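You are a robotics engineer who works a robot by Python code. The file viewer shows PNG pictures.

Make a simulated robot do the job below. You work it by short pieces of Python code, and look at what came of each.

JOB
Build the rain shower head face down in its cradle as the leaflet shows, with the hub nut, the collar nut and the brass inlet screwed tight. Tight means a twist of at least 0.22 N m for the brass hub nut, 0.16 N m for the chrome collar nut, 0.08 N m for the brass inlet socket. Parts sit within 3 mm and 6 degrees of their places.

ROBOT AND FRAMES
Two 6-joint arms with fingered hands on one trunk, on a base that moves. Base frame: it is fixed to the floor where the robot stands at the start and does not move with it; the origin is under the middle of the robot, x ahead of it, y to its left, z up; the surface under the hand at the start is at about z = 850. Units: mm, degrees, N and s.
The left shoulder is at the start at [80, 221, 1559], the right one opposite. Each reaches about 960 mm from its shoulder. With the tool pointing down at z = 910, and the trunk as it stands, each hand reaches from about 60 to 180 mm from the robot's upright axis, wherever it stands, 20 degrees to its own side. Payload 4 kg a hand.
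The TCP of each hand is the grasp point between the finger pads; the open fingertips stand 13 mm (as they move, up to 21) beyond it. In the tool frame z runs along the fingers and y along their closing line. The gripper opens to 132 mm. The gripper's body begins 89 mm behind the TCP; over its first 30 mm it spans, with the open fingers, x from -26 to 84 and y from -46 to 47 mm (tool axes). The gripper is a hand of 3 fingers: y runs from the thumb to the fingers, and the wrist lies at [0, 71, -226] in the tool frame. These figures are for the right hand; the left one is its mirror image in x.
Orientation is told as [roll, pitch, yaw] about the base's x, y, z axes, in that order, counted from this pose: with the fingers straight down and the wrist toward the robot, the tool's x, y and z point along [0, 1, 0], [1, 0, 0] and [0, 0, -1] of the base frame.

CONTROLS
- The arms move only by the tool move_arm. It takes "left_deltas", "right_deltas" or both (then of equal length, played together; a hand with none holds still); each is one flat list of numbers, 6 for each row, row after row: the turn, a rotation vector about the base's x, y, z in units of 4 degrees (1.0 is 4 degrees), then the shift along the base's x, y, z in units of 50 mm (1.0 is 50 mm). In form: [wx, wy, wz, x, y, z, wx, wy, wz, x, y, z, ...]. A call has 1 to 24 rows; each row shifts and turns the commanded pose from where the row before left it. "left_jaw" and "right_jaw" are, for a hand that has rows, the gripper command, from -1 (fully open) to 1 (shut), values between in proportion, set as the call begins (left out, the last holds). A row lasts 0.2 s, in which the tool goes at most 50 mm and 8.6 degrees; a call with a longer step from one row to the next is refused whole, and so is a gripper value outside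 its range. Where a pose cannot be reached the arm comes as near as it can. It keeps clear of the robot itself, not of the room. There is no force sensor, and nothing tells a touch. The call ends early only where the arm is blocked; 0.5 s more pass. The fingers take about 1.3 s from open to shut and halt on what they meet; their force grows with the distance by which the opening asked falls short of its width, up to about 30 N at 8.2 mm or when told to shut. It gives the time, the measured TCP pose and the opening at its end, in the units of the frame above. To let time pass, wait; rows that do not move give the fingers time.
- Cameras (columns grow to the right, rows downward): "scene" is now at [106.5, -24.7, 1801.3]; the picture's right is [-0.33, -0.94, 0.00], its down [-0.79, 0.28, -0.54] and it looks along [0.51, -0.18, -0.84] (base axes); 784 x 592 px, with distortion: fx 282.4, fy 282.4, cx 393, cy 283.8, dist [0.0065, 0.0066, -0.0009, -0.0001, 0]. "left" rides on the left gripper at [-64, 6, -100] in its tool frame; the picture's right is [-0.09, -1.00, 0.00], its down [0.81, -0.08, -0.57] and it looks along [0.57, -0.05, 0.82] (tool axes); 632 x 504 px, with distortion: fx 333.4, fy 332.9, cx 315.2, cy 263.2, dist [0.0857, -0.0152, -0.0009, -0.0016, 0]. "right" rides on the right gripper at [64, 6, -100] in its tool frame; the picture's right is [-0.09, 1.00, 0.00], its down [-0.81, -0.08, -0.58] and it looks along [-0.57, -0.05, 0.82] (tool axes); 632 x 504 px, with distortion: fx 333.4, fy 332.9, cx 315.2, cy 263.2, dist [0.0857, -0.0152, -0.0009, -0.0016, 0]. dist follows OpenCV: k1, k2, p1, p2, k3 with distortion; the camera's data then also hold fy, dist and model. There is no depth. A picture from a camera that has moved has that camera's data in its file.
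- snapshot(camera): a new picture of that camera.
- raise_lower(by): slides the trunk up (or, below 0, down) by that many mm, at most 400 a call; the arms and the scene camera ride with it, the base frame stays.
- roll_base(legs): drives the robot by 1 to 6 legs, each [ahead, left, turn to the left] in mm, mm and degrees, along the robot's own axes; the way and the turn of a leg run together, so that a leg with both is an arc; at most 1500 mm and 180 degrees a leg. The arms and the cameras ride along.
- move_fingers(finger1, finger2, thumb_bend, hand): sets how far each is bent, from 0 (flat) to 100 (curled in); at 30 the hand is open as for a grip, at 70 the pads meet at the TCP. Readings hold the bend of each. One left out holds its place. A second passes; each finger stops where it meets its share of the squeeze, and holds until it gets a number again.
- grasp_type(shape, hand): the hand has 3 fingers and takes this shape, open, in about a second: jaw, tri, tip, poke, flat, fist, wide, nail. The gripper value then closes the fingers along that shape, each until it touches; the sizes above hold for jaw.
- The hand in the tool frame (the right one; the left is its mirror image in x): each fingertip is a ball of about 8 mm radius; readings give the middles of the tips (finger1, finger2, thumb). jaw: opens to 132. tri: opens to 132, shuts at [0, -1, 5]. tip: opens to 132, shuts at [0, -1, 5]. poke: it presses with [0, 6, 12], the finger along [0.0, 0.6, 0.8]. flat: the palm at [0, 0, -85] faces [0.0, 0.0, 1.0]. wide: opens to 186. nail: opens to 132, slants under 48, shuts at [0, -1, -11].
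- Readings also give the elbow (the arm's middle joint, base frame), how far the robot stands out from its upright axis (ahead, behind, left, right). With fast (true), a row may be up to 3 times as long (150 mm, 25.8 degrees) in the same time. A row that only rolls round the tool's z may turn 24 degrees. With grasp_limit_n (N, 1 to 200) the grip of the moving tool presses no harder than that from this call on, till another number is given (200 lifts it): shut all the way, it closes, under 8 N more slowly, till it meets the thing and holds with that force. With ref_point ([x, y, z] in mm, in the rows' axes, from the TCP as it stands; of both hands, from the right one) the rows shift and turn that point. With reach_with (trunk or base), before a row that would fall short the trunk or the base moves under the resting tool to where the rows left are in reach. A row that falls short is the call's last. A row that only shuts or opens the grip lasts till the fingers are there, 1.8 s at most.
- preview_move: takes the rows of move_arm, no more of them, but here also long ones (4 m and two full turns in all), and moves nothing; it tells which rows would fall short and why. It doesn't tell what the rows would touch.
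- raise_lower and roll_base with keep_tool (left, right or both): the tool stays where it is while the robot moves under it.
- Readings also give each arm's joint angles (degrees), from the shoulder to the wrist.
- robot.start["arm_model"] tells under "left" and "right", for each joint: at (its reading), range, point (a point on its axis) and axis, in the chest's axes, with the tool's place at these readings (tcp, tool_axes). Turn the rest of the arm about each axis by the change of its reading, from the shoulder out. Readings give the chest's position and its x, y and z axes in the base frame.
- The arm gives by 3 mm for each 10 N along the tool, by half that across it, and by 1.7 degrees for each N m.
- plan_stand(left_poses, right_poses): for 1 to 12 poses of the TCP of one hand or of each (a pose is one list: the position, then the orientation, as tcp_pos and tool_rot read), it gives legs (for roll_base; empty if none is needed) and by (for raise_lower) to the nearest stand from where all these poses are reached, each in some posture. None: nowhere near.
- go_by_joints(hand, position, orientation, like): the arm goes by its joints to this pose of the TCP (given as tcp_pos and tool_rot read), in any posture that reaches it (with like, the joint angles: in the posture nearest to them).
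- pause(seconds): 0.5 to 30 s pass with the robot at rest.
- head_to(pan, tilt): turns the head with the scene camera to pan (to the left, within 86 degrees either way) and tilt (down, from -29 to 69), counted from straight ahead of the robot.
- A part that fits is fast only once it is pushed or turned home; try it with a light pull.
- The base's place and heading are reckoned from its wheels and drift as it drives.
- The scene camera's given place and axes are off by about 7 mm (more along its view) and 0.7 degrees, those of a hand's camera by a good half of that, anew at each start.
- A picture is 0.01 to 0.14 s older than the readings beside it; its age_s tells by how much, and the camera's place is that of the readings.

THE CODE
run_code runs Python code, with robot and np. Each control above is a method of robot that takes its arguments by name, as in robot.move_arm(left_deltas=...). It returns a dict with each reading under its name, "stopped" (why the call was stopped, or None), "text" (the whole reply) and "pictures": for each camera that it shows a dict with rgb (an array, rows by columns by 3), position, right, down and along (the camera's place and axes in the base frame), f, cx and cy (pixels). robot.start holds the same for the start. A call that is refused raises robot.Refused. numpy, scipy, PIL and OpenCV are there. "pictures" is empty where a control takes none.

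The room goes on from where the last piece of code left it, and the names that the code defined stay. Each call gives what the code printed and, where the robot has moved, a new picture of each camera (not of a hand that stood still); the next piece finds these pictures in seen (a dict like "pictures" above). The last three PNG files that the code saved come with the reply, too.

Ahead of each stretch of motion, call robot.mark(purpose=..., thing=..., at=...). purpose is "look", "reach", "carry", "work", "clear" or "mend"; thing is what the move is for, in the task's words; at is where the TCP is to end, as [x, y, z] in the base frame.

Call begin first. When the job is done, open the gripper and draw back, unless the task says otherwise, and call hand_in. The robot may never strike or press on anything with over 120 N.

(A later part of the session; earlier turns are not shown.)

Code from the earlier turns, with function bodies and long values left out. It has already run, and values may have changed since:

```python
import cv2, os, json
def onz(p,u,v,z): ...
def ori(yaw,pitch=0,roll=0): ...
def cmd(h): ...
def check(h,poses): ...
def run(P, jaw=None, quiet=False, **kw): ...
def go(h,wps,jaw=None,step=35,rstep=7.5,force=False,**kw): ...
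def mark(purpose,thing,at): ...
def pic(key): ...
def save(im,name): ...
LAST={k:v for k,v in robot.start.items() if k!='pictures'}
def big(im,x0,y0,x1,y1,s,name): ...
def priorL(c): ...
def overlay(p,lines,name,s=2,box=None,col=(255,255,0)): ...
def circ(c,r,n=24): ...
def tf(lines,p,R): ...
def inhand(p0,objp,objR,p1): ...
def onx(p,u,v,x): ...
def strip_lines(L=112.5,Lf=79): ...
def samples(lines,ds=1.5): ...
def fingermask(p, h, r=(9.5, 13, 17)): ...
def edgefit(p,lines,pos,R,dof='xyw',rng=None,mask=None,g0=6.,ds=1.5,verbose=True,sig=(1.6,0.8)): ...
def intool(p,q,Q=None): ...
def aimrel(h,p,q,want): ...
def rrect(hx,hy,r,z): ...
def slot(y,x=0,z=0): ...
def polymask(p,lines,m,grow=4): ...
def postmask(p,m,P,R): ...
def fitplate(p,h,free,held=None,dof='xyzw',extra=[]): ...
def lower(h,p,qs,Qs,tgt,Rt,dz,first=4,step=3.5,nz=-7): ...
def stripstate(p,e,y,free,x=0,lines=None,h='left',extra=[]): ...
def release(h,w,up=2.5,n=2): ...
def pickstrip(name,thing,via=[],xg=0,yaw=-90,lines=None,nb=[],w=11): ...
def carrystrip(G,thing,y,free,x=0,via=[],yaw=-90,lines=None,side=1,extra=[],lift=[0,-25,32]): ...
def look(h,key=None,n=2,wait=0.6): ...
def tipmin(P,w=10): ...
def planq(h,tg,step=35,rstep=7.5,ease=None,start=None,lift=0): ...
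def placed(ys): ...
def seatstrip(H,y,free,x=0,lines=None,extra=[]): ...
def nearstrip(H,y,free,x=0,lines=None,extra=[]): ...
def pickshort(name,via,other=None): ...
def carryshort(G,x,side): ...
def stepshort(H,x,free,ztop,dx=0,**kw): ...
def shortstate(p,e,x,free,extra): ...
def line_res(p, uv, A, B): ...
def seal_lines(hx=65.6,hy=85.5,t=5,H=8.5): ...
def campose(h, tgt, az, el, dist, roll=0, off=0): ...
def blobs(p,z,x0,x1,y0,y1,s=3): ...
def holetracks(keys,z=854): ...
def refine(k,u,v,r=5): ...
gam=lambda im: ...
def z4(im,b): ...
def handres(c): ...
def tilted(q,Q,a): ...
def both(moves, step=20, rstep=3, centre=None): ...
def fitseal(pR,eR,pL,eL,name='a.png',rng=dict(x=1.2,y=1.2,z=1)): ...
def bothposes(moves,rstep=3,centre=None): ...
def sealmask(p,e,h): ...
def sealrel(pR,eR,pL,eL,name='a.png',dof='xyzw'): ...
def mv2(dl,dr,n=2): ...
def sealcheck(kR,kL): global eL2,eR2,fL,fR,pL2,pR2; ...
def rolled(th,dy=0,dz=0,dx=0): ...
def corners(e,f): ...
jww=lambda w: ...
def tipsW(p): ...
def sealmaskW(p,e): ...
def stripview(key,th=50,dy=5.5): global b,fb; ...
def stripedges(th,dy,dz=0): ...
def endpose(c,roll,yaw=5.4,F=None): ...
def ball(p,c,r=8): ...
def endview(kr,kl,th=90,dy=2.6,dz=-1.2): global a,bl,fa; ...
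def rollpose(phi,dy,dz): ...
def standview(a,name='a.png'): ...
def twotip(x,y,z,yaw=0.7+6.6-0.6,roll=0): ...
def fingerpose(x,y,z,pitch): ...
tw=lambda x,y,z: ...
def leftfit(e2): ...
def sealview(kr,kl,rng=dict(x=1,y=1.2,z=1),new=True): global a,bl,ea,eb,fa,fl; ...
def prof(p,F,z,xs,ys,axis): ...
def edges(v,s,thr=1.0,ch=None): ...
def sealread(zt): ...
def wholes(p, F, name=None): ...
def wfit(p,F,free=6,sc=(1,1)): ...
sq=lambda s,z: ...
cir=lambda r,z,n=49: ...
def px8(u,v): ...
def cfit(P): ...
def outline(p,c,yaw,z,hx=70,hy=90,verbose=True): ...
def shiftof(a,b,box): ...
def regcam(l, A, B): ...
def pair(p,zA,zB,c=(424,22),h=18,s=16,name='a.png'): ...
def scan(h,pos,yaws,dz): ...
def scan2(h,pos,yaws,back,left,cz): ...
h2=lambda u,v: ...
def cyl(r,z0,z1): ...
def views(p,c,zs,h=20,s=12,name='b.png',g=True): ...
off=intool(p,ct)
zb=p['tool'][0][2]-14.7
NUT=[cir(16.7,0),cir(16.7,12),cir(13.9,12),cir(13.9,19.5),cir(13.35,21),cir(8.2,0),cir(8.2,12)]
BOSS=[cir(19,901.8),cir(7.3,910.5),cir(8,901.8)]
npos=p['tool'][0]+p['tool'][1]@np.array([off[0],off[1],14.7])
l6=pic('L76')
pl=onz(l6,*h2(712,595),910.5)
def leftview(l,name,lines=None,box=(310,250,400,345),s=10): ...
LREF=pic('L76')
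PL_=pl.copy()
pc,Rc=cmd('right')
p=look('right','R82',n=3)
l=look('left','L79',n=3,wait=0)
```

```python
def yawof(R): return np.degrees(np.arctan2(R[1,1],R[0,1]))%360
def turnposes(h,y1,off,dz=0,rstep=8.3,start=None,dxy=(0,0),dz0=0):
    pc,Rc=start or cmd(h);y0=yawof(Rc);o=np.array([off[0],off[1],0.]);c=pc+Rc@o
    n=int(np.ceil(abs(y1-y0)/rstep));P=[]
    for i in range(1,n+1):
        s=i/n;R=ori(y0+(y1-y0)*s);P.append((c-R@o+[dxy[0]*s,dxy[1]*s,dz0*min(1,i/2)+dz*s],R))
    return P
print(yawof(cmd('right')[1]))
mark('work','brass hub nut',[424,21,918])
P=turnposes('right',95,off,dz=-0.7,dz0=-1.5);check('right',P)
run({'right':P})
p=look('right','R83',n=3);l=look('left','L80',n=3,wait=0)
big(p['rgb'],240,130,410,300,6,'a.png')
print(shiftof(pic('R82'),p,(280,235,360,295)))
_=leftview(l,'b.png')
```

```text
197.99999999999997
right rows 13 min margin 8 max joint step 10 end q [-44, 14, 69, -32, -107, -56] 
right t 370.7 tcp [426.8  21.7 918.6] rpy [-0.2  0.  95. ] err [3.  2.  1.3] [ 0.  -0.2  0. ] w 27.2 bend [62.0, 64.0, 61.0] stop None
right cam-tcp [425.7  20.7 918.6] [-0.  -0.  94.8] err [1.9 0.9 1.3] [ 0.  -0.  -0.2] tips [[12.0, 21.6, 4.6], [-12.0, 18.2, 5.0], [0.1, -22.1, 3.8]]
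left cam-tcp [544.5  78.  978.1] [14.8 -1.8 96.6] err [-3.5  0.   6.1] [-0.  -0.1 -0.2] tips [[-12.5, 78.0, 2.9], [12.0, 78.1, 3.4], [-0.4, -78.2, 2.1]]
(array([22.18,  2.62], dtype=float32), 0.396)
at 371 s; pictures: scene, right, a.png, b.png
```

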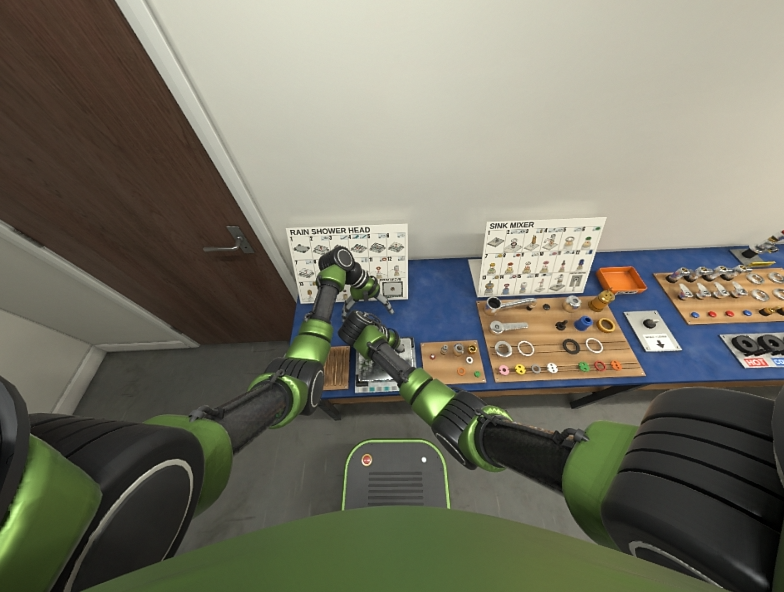

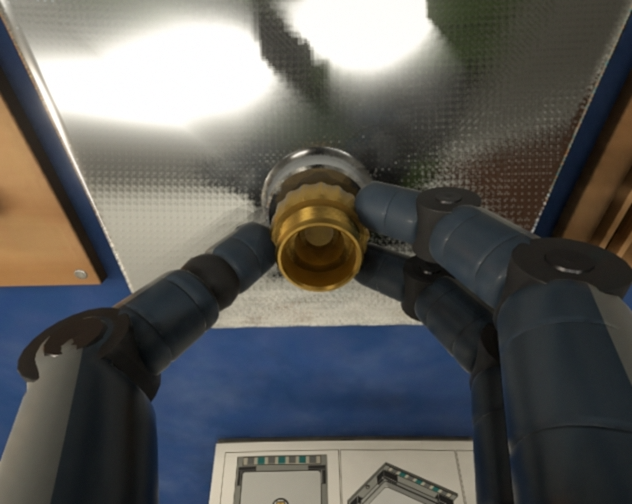

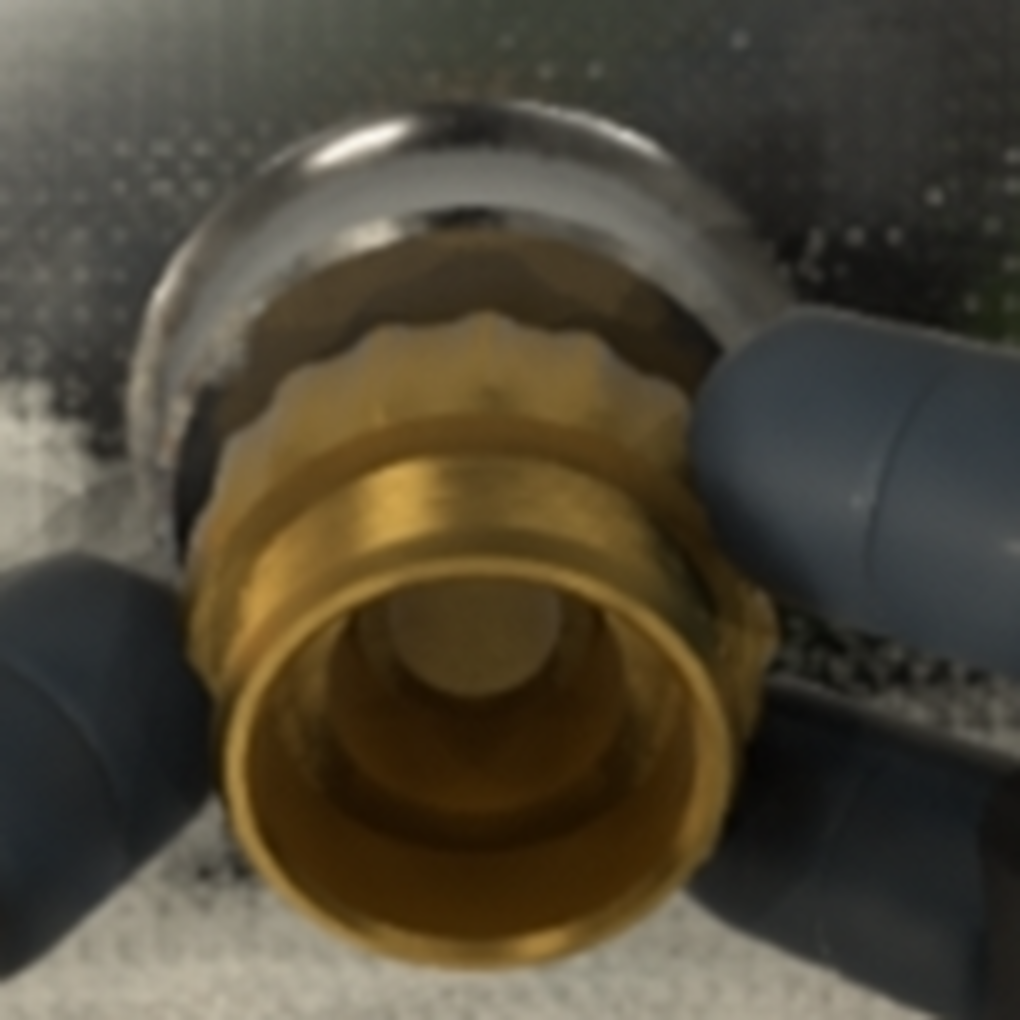

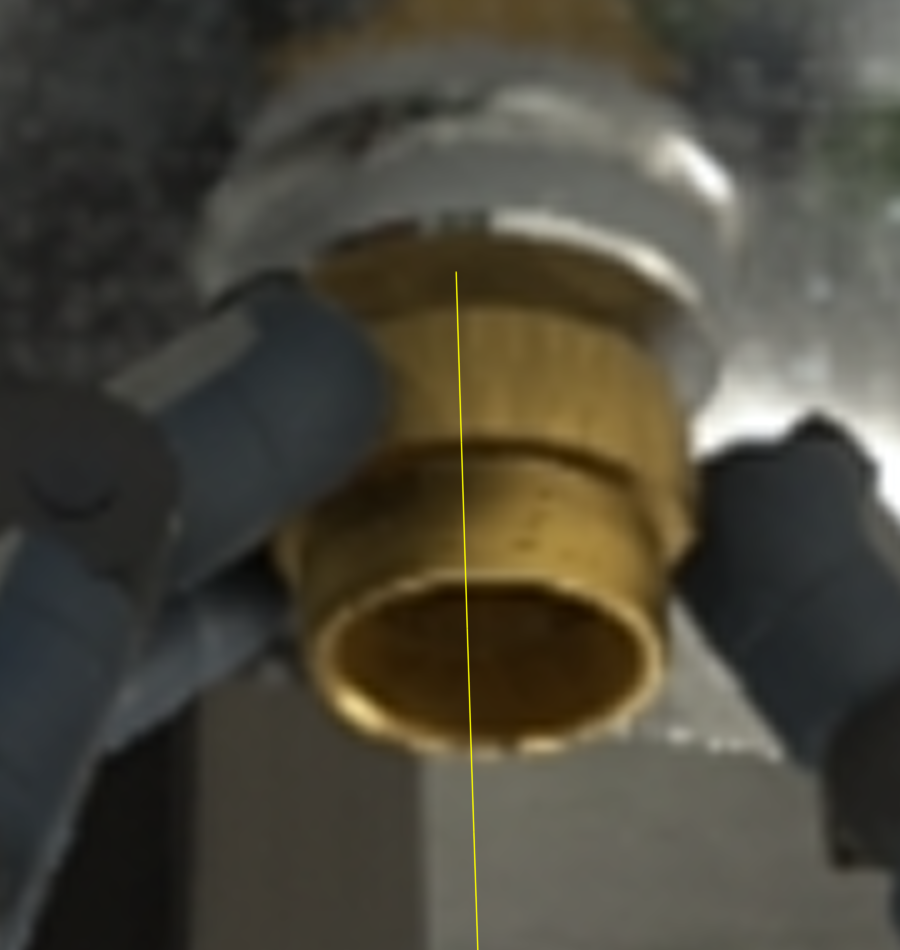

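```python
def rimz(l,guess,r,name=None,axis=None):
    pass
def nutz(l,z0,ax,box=(310,250,400,345)):
    m=dict(LREF);m['rgb']=l['rgb']
    pos,R=edgefit(m,[cir(13.3,0)],np.array([ax[0],ax[1],z0]),np.eye(3),dof='yz',verbose=False)[:2]
    return pos
m=dict(LREF);m['rgb']=l['rgb']
u,v=310+(488+.5)/10-.5,250+(662+.5)/10-.5
for z in [924,925,926,927]: print(onz(m,u,v,z))
def stroke(off,y0,y1,wopen,F,dzback=0,dz=-0.6,key=None,dxy=(0,0)):
    pc,Rc=cmd('right')
    run({'right':[(pc,Rc)]},{'right':jww(wopen)},quiet=True)
    P=turnposes('right',y0,off,dz=dzback,dxy=dxy);run({'right':P},quiet=True)
    pc,Rc=cmd('right')
    run({'right':[(pc,Rc)]},{'right':1},grasp_limit_n=F)
    a=look('right',key+'a',n=1,wait=0)
    P=turnposes('right',y1,off,dz=dz);run({'right':P})
    b=look('right',key+'b',n=2);l=look('left',key+'l',n=3,wait=0)
    return a,b,l
a,b,l=stroke(off,200,93,41,12,dzback=0.5,key='N2')
def ab(a,b,name='a.png',box=(250,135,390,300),s=5):
    f=lambda q:cv2.resize(np.ascontiguousarray(q['rgb'][box[1]:box[3],box[0]:box[2]]),None,fx=s,fy=s,interpolation=cv2.INTER_LANCZOS4)
    save(np.hstack([f(a),f(b)]),name)
ab(a,b)
_=leftview(l,'b.png')
print(shiftof(pic('L80'),l,(340,305,378,327)),shiftof(pic('L80'),l,(335,255,385,275)))
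```

```text
[419.38685971  19.82774633 924.        ]
[420.94756374  20.3374223  925.        ]
[422.50826777  20.84709827 926.        ]
[424.0689718   21.35677424 927.        ]
right t 376.9 tcp [426.   25.1 916.7] rpy [ 1.0e-01  0.0e+00 -1.6e+02] err [ 1.2  1.9 -1.1] [-0.1 -0.  -0. ] w 27.7 bend [61.0, 62.0, 62.0] stop None
right cam-tcp [426.7  25.1 915.7] [   0.2    0.  -160. ] err [ 2.   2.  -2.1] [-0.1 -0.1  0. ] tips [[11.7, 23.0, 4.9], [-11.9, 20.6, 5.3], [-0.3, -22.1, 5.0]]
right t 380.0 tcp [426.5  20.4 917. ] rpy [-0.4 -0.1 93.1] err [ 2.7  0.6 -0.2] [ 0.1 -0.4  0.1] w 26.3 bend [62.0, 63.0, 62.0] stop None
right cam-tcp [427.   20.7 916.4] [-0.2 -0.1 93. ] err [ 3.2  0.9 -0.8] [ 0.2 -0.2 -0. ] tips [[12.4, 22.0, 5.3], [-11.7, 18.8, 5.0], [-0.5, -21.1, 3.6]]
left cam-tcp [545.8  77.2 977.5] [14.8 -1.9 96.7] err [-2.2 -0.8  5.5] [ 0.1 -0.1 -0. ] tips [[-12.5, 78.0, 2.9], [12.0, 78.1, 3.4], [-0.4, -78.2, 2.1]]
(array([-0.63,  0.27], dtype=float32), 0.964) (array([-0.51,  0.79], dtype=float32), 0.971)
at 381 s; pictures: scene, a.png, b.png
```

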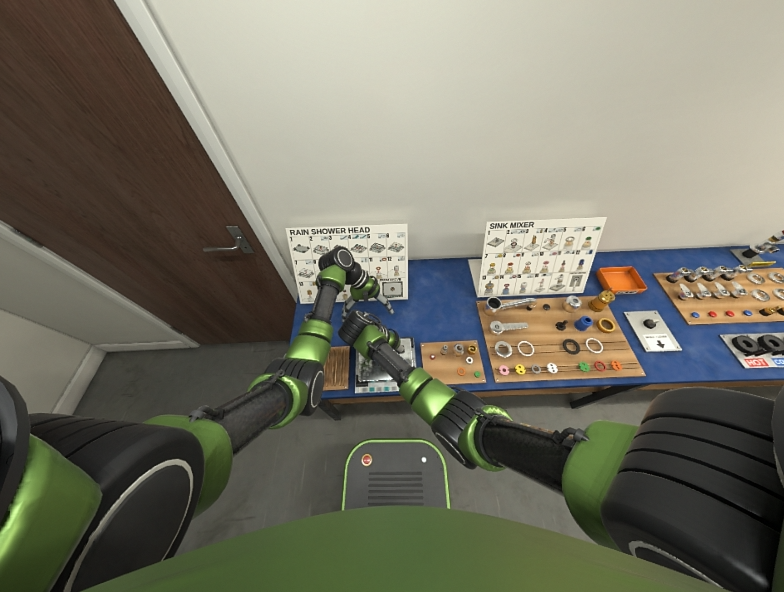

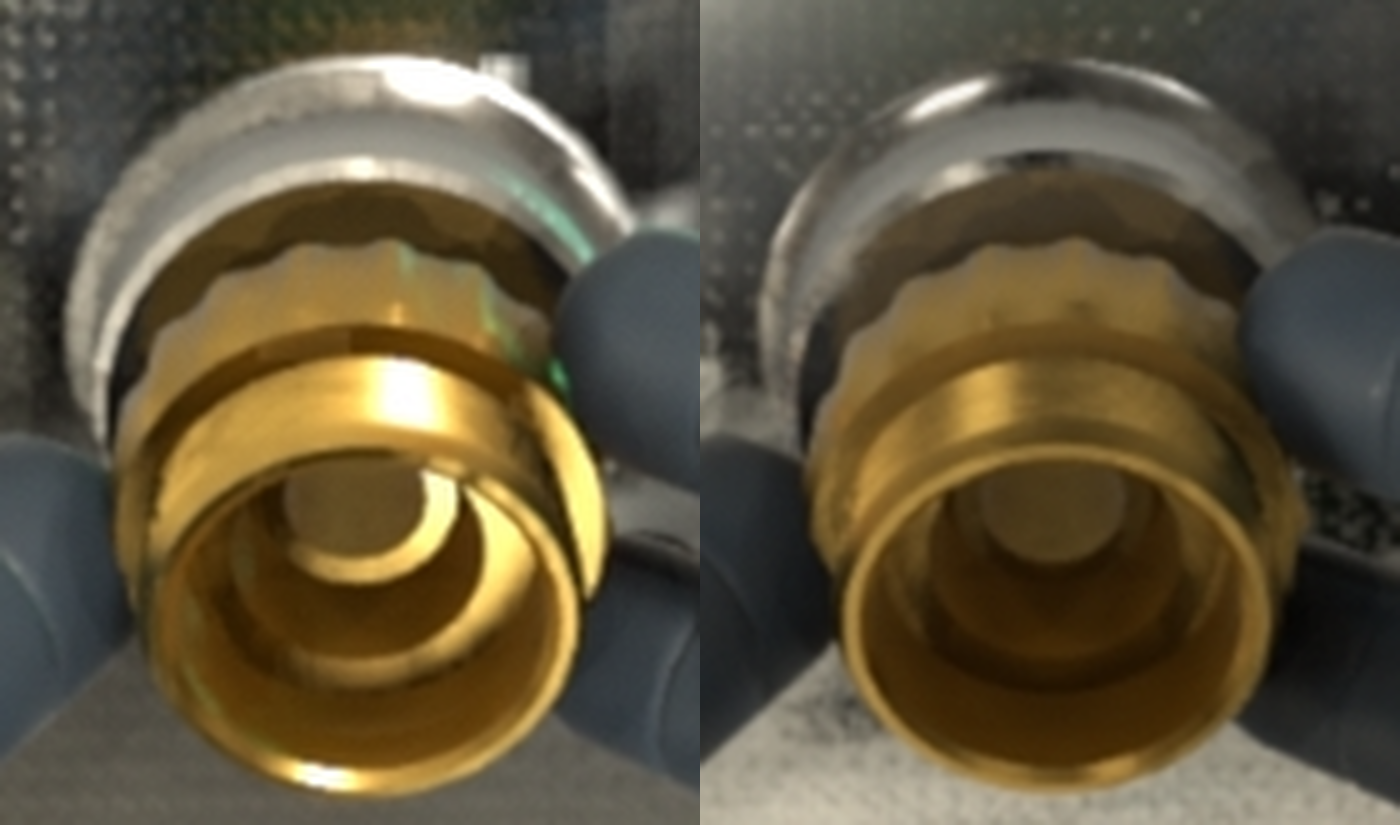

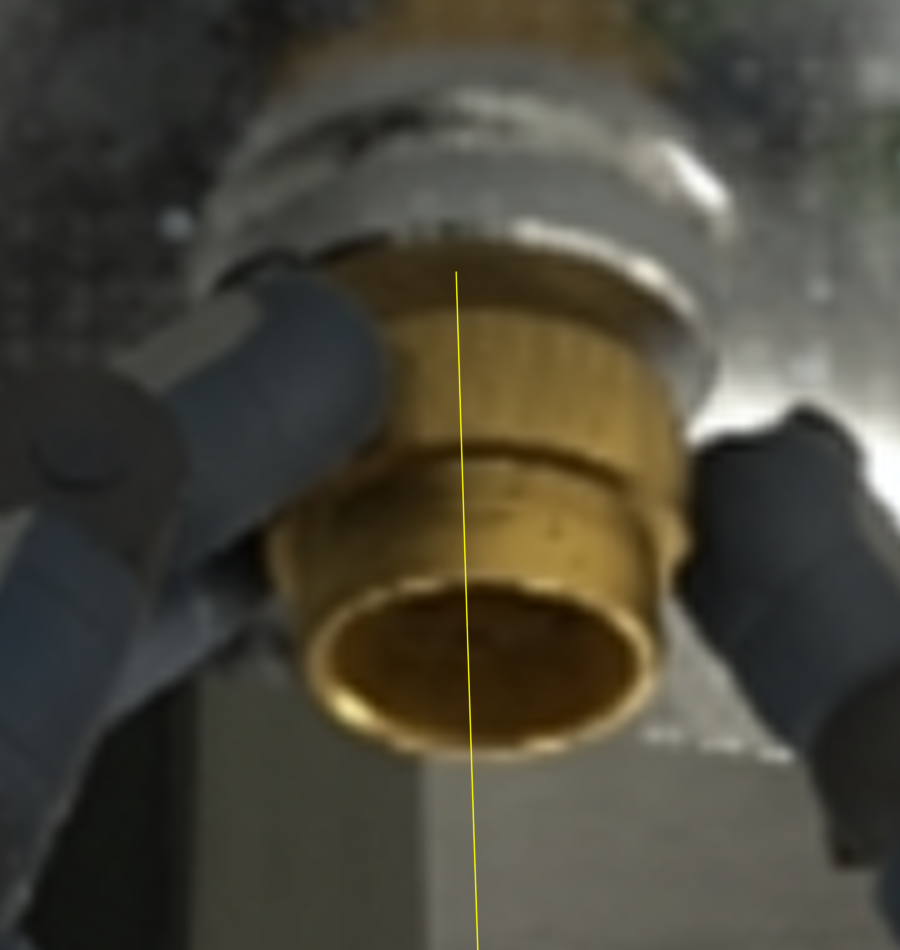

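```python
def prog(l,ref='L80',b1=(340,305,378,327),b2=(345,255,385,277)):
    s1=shiftof(pic(ref),l,b1);s2=shiftof(pic(ref),l,b2)
    print('nut',s1,'boss',s2,'drop mm',None if s1 is None or s2 is None else round(float(-(s1[0][1]-s2[0][1])/1.12),2))
prog(l)
def stroke(off,y0,y1,wopen,F,dzback=0,dz=-0.5,key=None,dxy=(0,0),back=12.5):
    pc,Rc=cmd('right')
    run({'right':[(pc,Rc)]},{'right':jww(wopen)},quiet=True)
    P=turnposes('right',y0,off,dz=dzback,dxy=dxy,rstep=back);run({'right':P},quiet=True,fast=back>8.5)
    pc,Rc=cmd('right')
    run({'right':[(pc,Rc)]},{'right':1},quiet=True,grasp_limit_n=F)
    a=look('right',key+'a',n=1,wait=0)
    P=turnposes('right',y1,off,dz=dz);run({'right':P},quiet=True)
    assert LAST['stopped'] is None,LAST['stopped']
    b=look('right',key+'b',n=1,wait=0);l=look('left',key+'l',n=3,wait=0)
    return a,b,l
print(check('right',turnposes('right',204,off)),check('right',turnposes('right',89,off)))
ims=[]
for i in [3,4,5]:
    a,b,l=stroke(off,204,89,41,12,dzback=0.2,dz=-0.5,key='N%d'%i)
    prog(l);ims.append(leftview(l,None,s=5))
ab(a,b)
save(np.hstack(ims),'b.png')
```

```text
nut (array([-0.63,  0.27], dtype=float32), 0.964) boss (array([-0.47,  0.8 ], dtype=float32), 0.961) drop mm 0.47
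right rows 14 min margin 9 max joint step 12 end q [-39, -3, 89, -11, -48, -162] 
right rows 1 min margin 5 max joint step 0 end q [-43, 15, 67, -30, -109, -50] 
9 5
right cam-tcp [424.8  23.3 916.5] [ 1.000e-01  1.000e-01 -1.559e+02] err [ 0.1  0.  -0.9] [-0.1 -0.1  0.1] tips [[11.6, 22.0, 4.7], [-11.7, 19.5, 5.2], [-0.1, -21.2, 4.3]]
right cam-tcp [426.3  18.7 917.8] [-0.3 -0.3 89.1] err [ 2.7 -1.   0.9] [ 0.3 -0.3  0.1] tips [[12.6, 20.7, 4.5], [-11.7, 19.5, 5.2], [-0.1, -21.0, 4.1]]
left cam-tcp [545.9  77.4 977.6] [14.8 -1.8 96.7] err [-2.1 -0.6  5.6] [ 0.  -0.1 -0. ] tips [[-12.5, 78.0, 2.9], [12.0, 78.1, 3.4], [-0.4, -78.2, 2.1]]
nut (array([-0.45, -0.27], dtype=float32), 0.96) boss (array([-0.4,  0.9], dtype=float32), 0.966) drop mm 1.04
right cam-tcp [425.7  23.3 917.9] [  -0.    -0.3 -155.8] err [1.1 0.1 0.8] [-0.1  0.3  0.2] tips [[11.0, 20.9, 5.0], [-12.1, 19.4, 5.0], [-0.3, -22.1, 4.5]]
right cam-tcp [424.3  19.9 917.3] [-0.2 -0.4 89.1] err [0.7 0.2 0.7] [ 0.4 -0.2  0.1] tips [[11.0, 20.9, 5.0], [-12.1, 19.4, 5.0], [-0.4, -20.9, 4.5]]
left cam-tcp [545.6  77.4 977.7] [14.8 -1.8 96.7] err [-2.4 -0.6  5.7] [ 0.1 -0.1 -0. ] tips [[-12.5, 78.0, 2.9], [12.0, 78.1, 3.4], [-0.4, -78.2, 2.1]]
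nut (array([-0.35, -1.3 ], dtype=float32), 0.942) boss (array([-0.33,  0.32], dtype=float32), 0.959) drop mm 1.45
right cam-tcp [426.2  23.2 917. ] [   0.2   -0.  -155.6] err [ 1.6 -0.   0.2] [-0.2 -0.   0.4] tips [[11.6, 22.0, 4.9], [-11.8, 20.7, 4.5], [0.1, -20.6, 3.9]]
right cam-tcp [424.   19.9 916.3] [-0.3 -0.2 89. ] err [ 0.4  0.2 -0. ] [ 0.1 -0.3 -0. ] tips [[11.4, 20.4, 5.4], [-12.3, 19.9, 5.2], [0.1, -20.6, 3.9]]
left cam-tcp [545.9  77.4 977.6] [14.8 -1.8 96.7] err [-2.1 -0.6  5.6] [ 0.1 -0.1 -0. ] tips [[-12.5, 78.0, 2.9], [12.0, 78.1, 3.4], [-0.4, -78.2, 2.1]]
nut (array([-0.43, -1.58], dtype=float32), 0.941) boss (array([-0.36,  0.59], dtype=float32), 0.963) drop mm 1.94
at 406 s; pictures: scene, right, a.png, b.png
```

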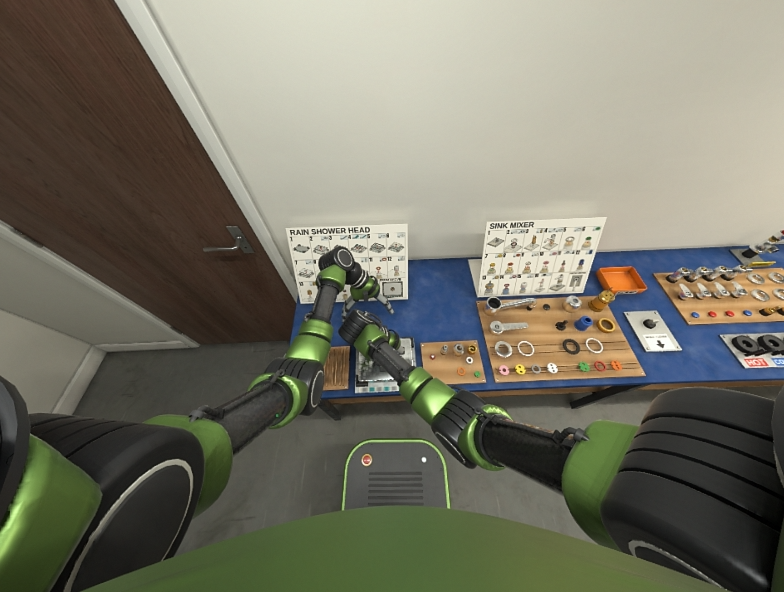

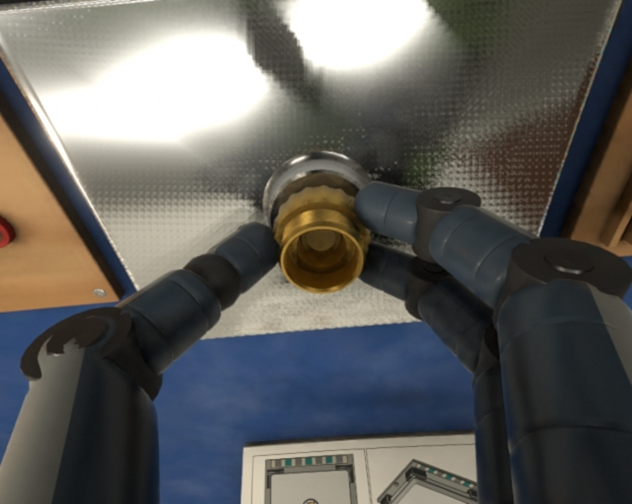

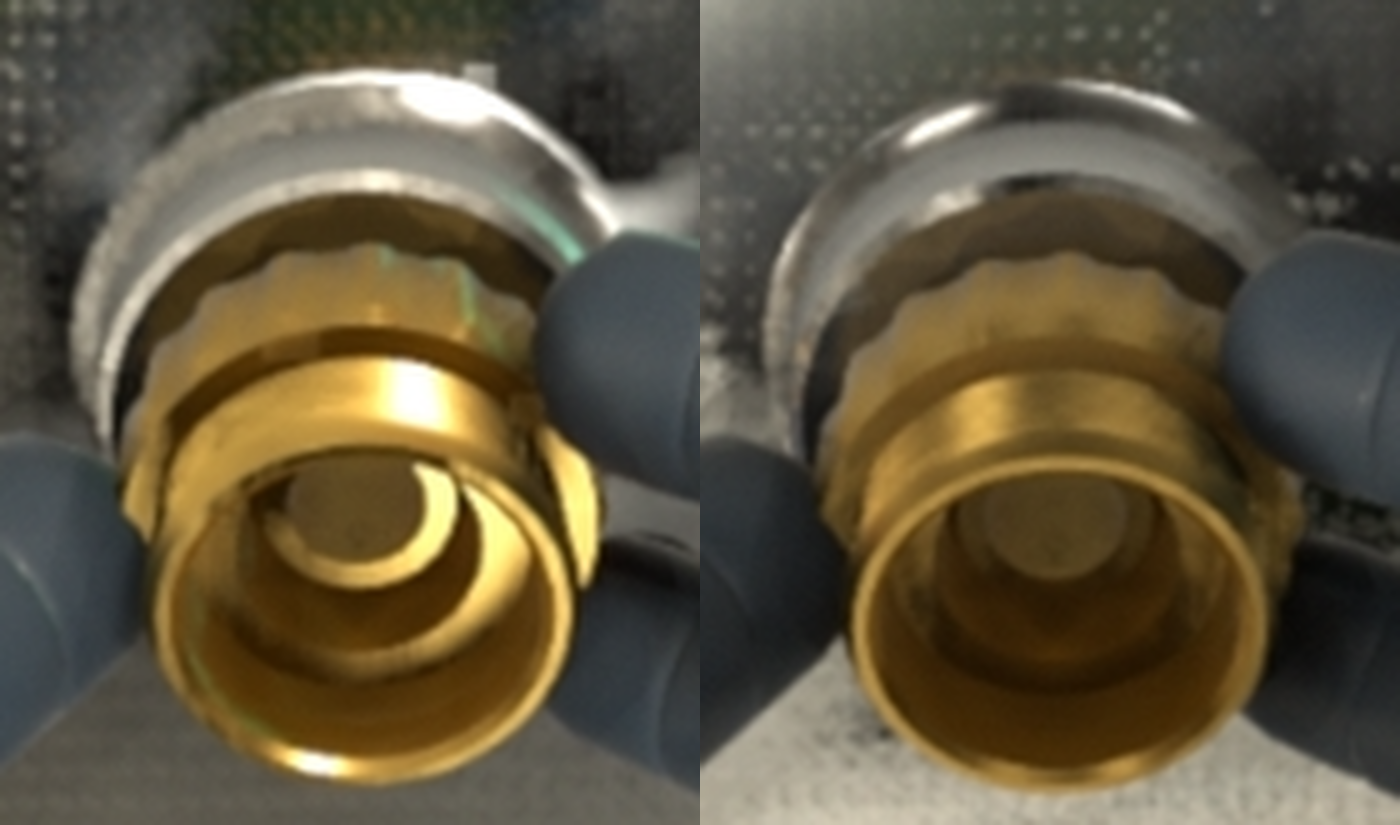

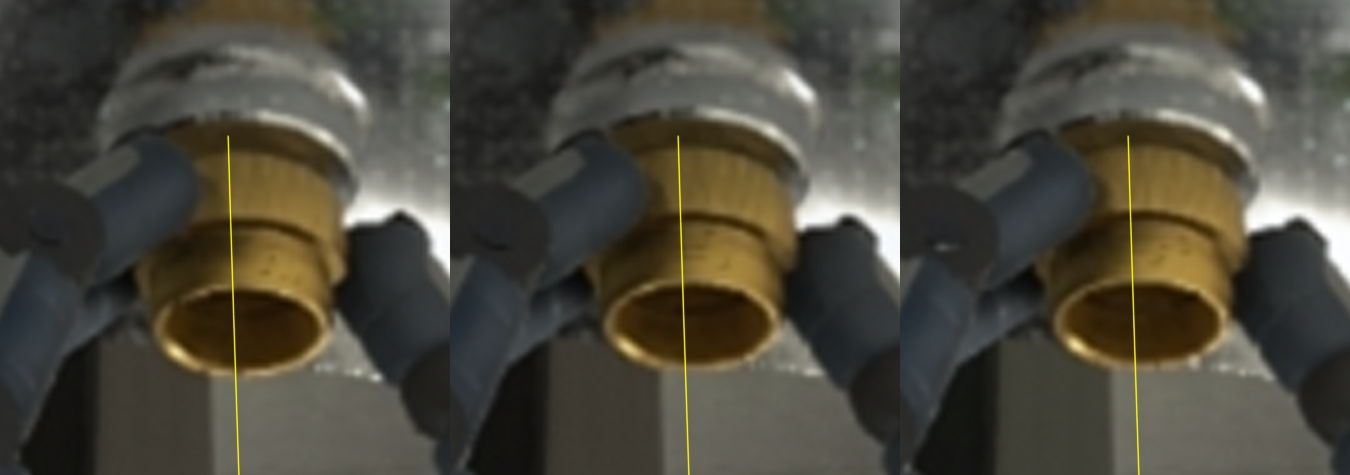

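```python
def dropof(l,ref='L80',b1=(340,300,378,325),b2=(345,255,385,277)):
    s1=shiftof(pic(ref),l,b1);s2=shiftof(pic(ref),l,b2)
    return float(-(s1[0][1]-s2[0][1])/1.12),s1,s2
ims=[];prev='N5l';tot=1.94
for i in range(6,10):
    a,b,l=stroke(off,204,89,41,13,dzback=0.05,dz=-0.5,key='N%d'%i)
    d,s1,s2=dropof(l,prev);prev='N%dl'%i;tot+=d
    print(i,'drop',round(d,2),'total',round(tot,2),s1,s2);ims.append(leftview(l,None,s=4))
    if d<0.25: break
ab(a,b)
save(np.hstack(ims),'b.png')
```

```text
right cam-tcp [427.1  23.7 916.9] [   0.2   -0.  -155.9] err [2.5 0.4 0.5] [-0.2 -0.   0.1] tips [[11.9, 23.1, 5.1], [-11.6, 20.9, 5.8], [-0.1, -21.0, 3.5]]
right cam-tcp [424.   19.6 917. ] [-0.2 -0.2 89.3] err [ 0.4 -0.1  1.2] [ 0.2 -0.2  0.3] tips [[12.1, 21.0, 4.8], [-11.6, 20.9, 5.8], [-0.1, -21.0, 3.5]]
left cam-tcp [545.7  77.3 977.7] [14.8 -1.8 96.7] err [-2.3 -0.7  5.7] [ 0.1 -0.1 -0. ] tips [[-12.5, 78.0, 2.9], [12.0, 78.1, 3.4], [-0.4, -78.2, 2.1]]
6 drop 0.43 total 2.37 (array([-0.09, -0.65], dtype=float32), 0.983) (array([-0.05, -0.17], dtype=float32), 0.99)
right cam-tcp [425.7  23.3 918.1] [-1.000e-01 -3.000e-01 -1.557e+02] err [1.1 0.1 2.2] [-0.   0.3  0.3] tips [[11.6, 21.4, 4.8], [-12.0, 20.6, 4.8], [-0.5, -21.8, 4.6]]
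right cam-tcp [425.2  19.5 916.3] [ 0.  -0.4 89.5] err [ 1.5 -0.2  0.9] [0.4 0.  0.5] tips [[11.6, 21.4, 4.8], [-12.0, 20.6, 4.8], [-0.5, -21.8, 4.6]]
left cam-tcp [545.5  77.3 977.6] [14.8 -1.8 96.7] err [-2.5 -0.7  5.6] [ 0.1 -0.1 -0. ] tips [[-12.5, 78.0, 2.9], [12.0, 78.1, 3.4], [-0.4, -78.2, 2.1]]
7 drop 0.42 total 2.79 (array([ 0.01, -0.6 ], dtype=float32), 0.981) (array([ 0.12, -0.13], dtype=float32), 0.988)
right cam-tcp [426.1  22.6 917. ] [ 1.000e-01 -1.000e-01 -1.558e+02] err [ 1.5 -0.7  1.6] [-0.1  0.1  0.2] tips [[12.1, 21.1, 5.7], [-11.6, 20.5, 5.7], [-0.6, -21.3, 3.8]]
right cam-tcp [425.8  18.7 916.7] [-0.2 -0.3 89.3] err [ 2.2 -1.   1.8] [ 0.3 -0.2  0.3] tips [[12.1, 21.1, 5.7], [-11.6, 20.5, 5.7], [0.1, -20.8, 4.4]]
left cam-tcp [545.6  77.4 977.6] [14.8 -1.8 96.7] err [-2.4 -0.6  5.6] [ 0.1 -0.1 -0. ] tips [[-12.5, 78.0, 2.9], [12.0, 78.1, 3.4], [-0.4, -78.2, 2.1]]
8 drop 0.48 total 3.27 (array([-0.13, -0.52], dtype=float32), 0.982) (array([-0.07,  0.02], dtype=float32), 0.995)
right cam-tcp [427.3  23.5 917.4] [ 1.000e-01 -5.000e-01 -1.555e+02] err [2.7 0.2 2.4] [-0.3  0.4  0.5] tips [[12.5, 21.1, 4.8], [-11.6, 20.9, 3.8], [-0.7, -21.1, 3.8]]
right cam-tcp [425.2  20.  916.8] [ 0.   0.2 89.4] err [1.6 0.3 2.3] [-0.2  0.   0.4] tips [[12.5, 21.1, 4.8], [-11.6, 20.9, 3.8], [-0.7, -21.1, 3.8]]
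left cam-tcp [545.1  76.3 977.9] [14.8 -1.8 96.7] err [-2.9 -1.7  5.9] [ 0.  -0.1 -0. ] tips [[-12.5, 78.0, 2.9], [12.0, 78.1, 3.4], [-0.4, -78.2, 2.1]]
9 drop 0.4 total 3.67 (array([ 0.4 , -0.66], dtype=float32), 0.971) (array([ 0.43, -0.21], dtype=float32), 0.972)
at 440 s; pictures: scene, a.png, b.png
```

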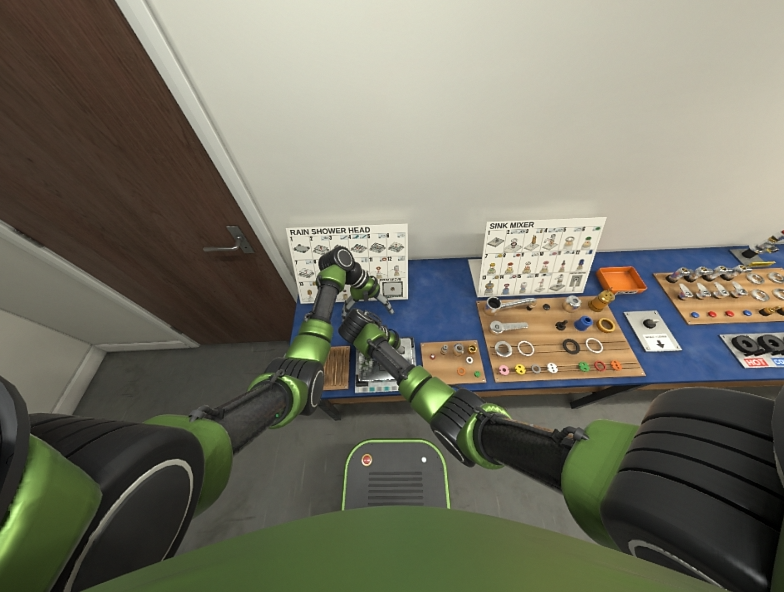

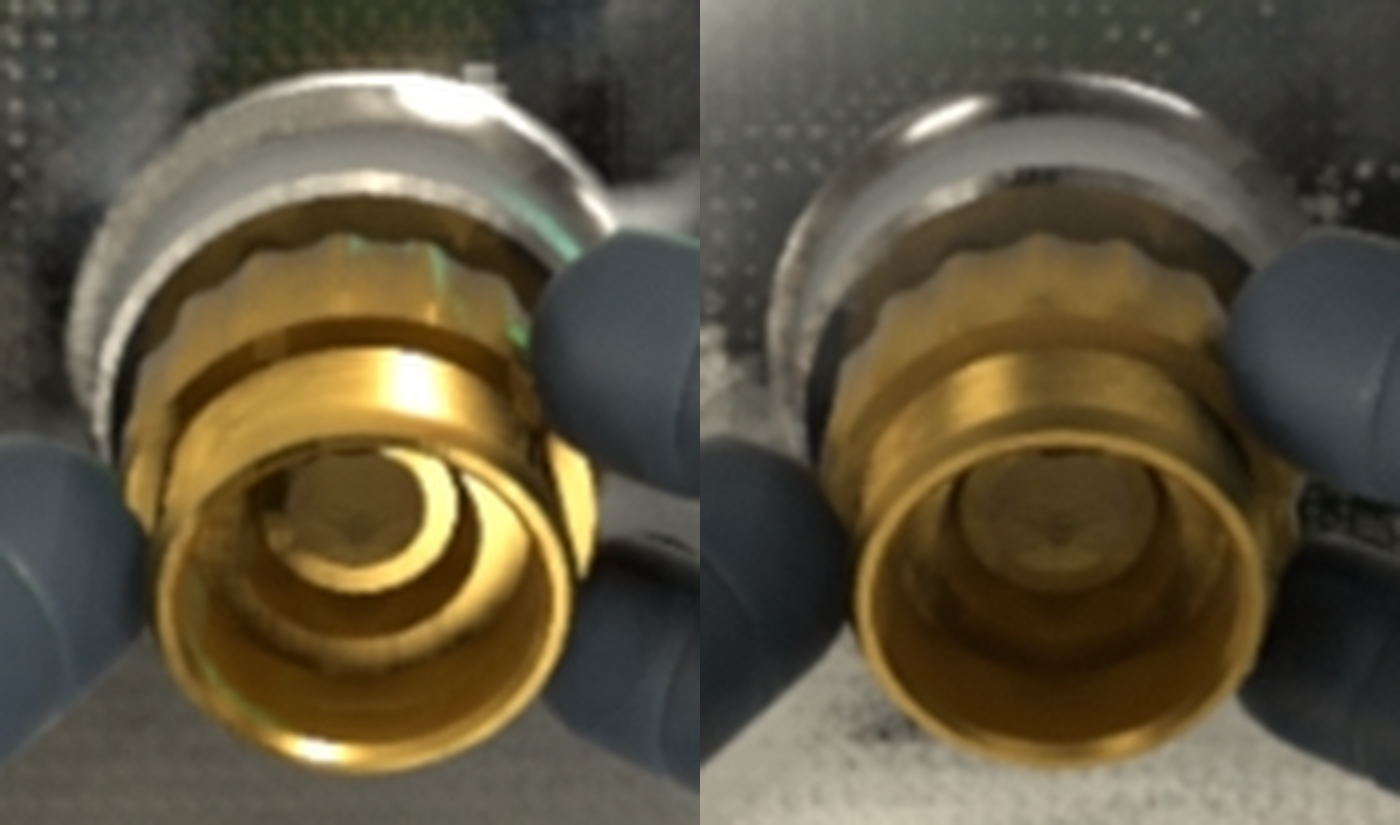

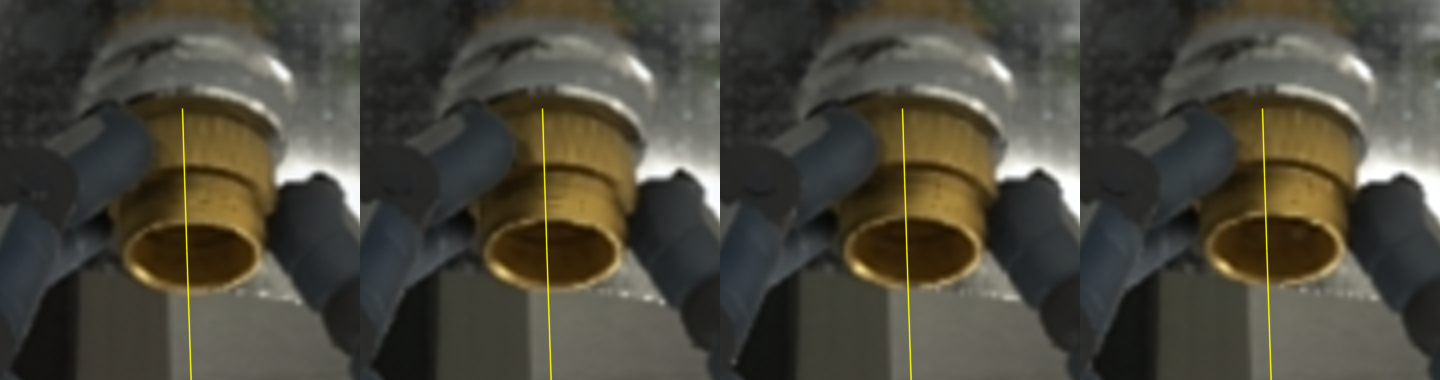

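```python
def knurl(p,c=None):
    # phase of the knurl teeth along the nut's lower edge (right picture)
    g=cv2.GaussianBlur(p['rgb'].astype(np.float32)[...,0],(0,0),0.6)
    xs=np.arange(298,343);ys=[]
    for x in xs:
        col=g[172:200,x];d=np.diff(col);i=np.argmax(d[3:-1])+3
        a,b,c_=d[i-1],d[i],d[i+1];ys.append(172+i+0.5*(a-c_)/(a-2*b+c_+1e-9))
    return xs,np.array(ys)
ims=[]
for i in range(10,14):
    a,b,l=stroke(off,204,89,41,15,dzback=1.2 if i==10 else 0.2,dz=-0.2,key='N%d'%i)
    d,s1,s2=dropof(l,prev);prev='N%dl'%i;tot+=d
    print(i,'drop',round(d,2),'total',round(tot,2),s1,s2);ims.append(leftview(l,None,s=4))
    if d<0.3: break
ab(a,b)
save(np.hstack(ims),'b.png')
_=leftview(l,'c.png')
```

```text
right cam-tcp [425.3  23.3 916.9] [-2.000e-01  1.000e-01 -1.554e+02] err [0.7 0.  1.2] [ 0.2 -0.   0.6] tips [[11.8, 20.7, 4.6], [-12.1, 20.9, 5.7], [0.3, -20.9, 4.2]]
right cam-tcp [425.5  19.7 917.8] [-0.1 -0.3 89.5] err [1.9 0.  2.3] [ 0.3 -0.1  0.5] tips [[11.4, 20.7, 6.5], [-12.2, 20.0, 5.7], [0.3, -20.9, 4.2]]
left cam-tcp [545.4  76.3 977.8] [14.8 -1.8 96.7] err [-2.6 -1.7  5.8] [ 0.  -0.1 -0. ] tips [[-12.5, 78.0, 2.9], [12.0, 78.1, 3.4], [-0.4, -78.2, 2.1]]
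10 drop 0.53 total 4.2 (array([-0.78, -0.22], dtype=float32), 0.967) (array([-0.89,  0.37], dtype=float32), 0.954)
right cam-tcp [426.1  23.8 918.7] [   0.    -0.3 -155.3] err [1.4 0.5 3. ] [-0.1  0.2  0.7] tips [[11.6, 22.5, 5.3], [-11.9, 21.5, 4.2], [0.3, -20.2, 3.5]]
right cam-tcp [424.6  19.3 919.9] [-0.4 -0.3 90. ] err [ 1.  -0.4  4.4] [ 0.3 -0.4  1. ] tips [[12.3, 20.2, 5.4], [-11.8, 20.4, 5.0], [0.3, -20.2, 3.5]]
left cam-tcp [545.1  76.2 978. ] [14.8 -1.8 96.7] err [-2.9 -1.8  6. ] [ 0.  -0.1 -0. ] tips [[-12.5, 78.0, 2.9], [12.0, 78.1, 3.4], [-0.4, -78.2, 2.1]]
11 drop 0.33 total 4.53 (array([ 0.21, -0.94], dtype=float32), 0.952) (array([ 0.5 , -0.57], dtype=float32), 0.968)
right cam-tcp [427.1  24.6 920.4] [ 1.000e-01  1.000e-01 -1.556e+02] err [2.5 1.3 4.7] [-0.1 -0.1  0.4] tips [[12.2, 19.8, 4.3], [-11.3, 18.9, 3.9], [-0.6, -17.2, 2.3]]
right cam-tcp [423.8  18.9 920.7] [-0.4 -0.2 90. ] err [ 0.1 -0.8  5.2] [ 0.2 -0.4  1. ] tips [[12.2, 19.8, 4.3], [-12.7, 20.3, 3.3], [0.1, -19.4, 3.1]]
left cam-tcp [545.4  75.5 977. ] [14.8 -1.8 96.8] err [-2.6 -2.5  5. ] [-0.  -0.1  0. ] tips [[-12.5, 78.0, 2.9], [12.0, 78.1, 3.4], [-0.4, -78.2, 2.1]]
12 drop 0.42 total 4.95 (array([-0.52, -0.89], dtype=float32), 0.936) (array([-0.3 , -0.42], dtype=float32), 0.964)
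right cam-tcp [425.2  23.7 921. ] [-1.000e-01 -2.000e-01 -1.554e+02] err [0.6 0.4 5.3] [-0.   0.2  0.6] tips [[11.1, 19.3, 4.9], [-12.0, 17.5, 3.9], [-0.3, -17.7, 3.1]]
right cam-tcp [425.2  21.1 921. ] [-0.3 -0.5 90.1] err [1.5 1.4 5.5] [ 0.5 -0.3  1.1] tips [[12.0, 17.5, 4.3], [-12.0, 17.5, 3.9], [-0.3, -17.7, 3.1]]
left cam-tcp [545.4  75.6 977. ] [14.8 -1.8 96.8] err [-2.6 -2.4  5. ] [-0.  -0.1  0. ] tips [[-12.5, 78.0, 2.9], [12.0, 78.1, 3.4], [-0.4, -78.2, 2.1]]
13 drop 0.12 total 5.07 (array([ 0.14, -0.28], dtype=float32), 0.926) (array([ 0.28, -0.14], dtype=float32), 0.983)
at 473 s; pictures: scene, right, a.png, b.png, c.png
```

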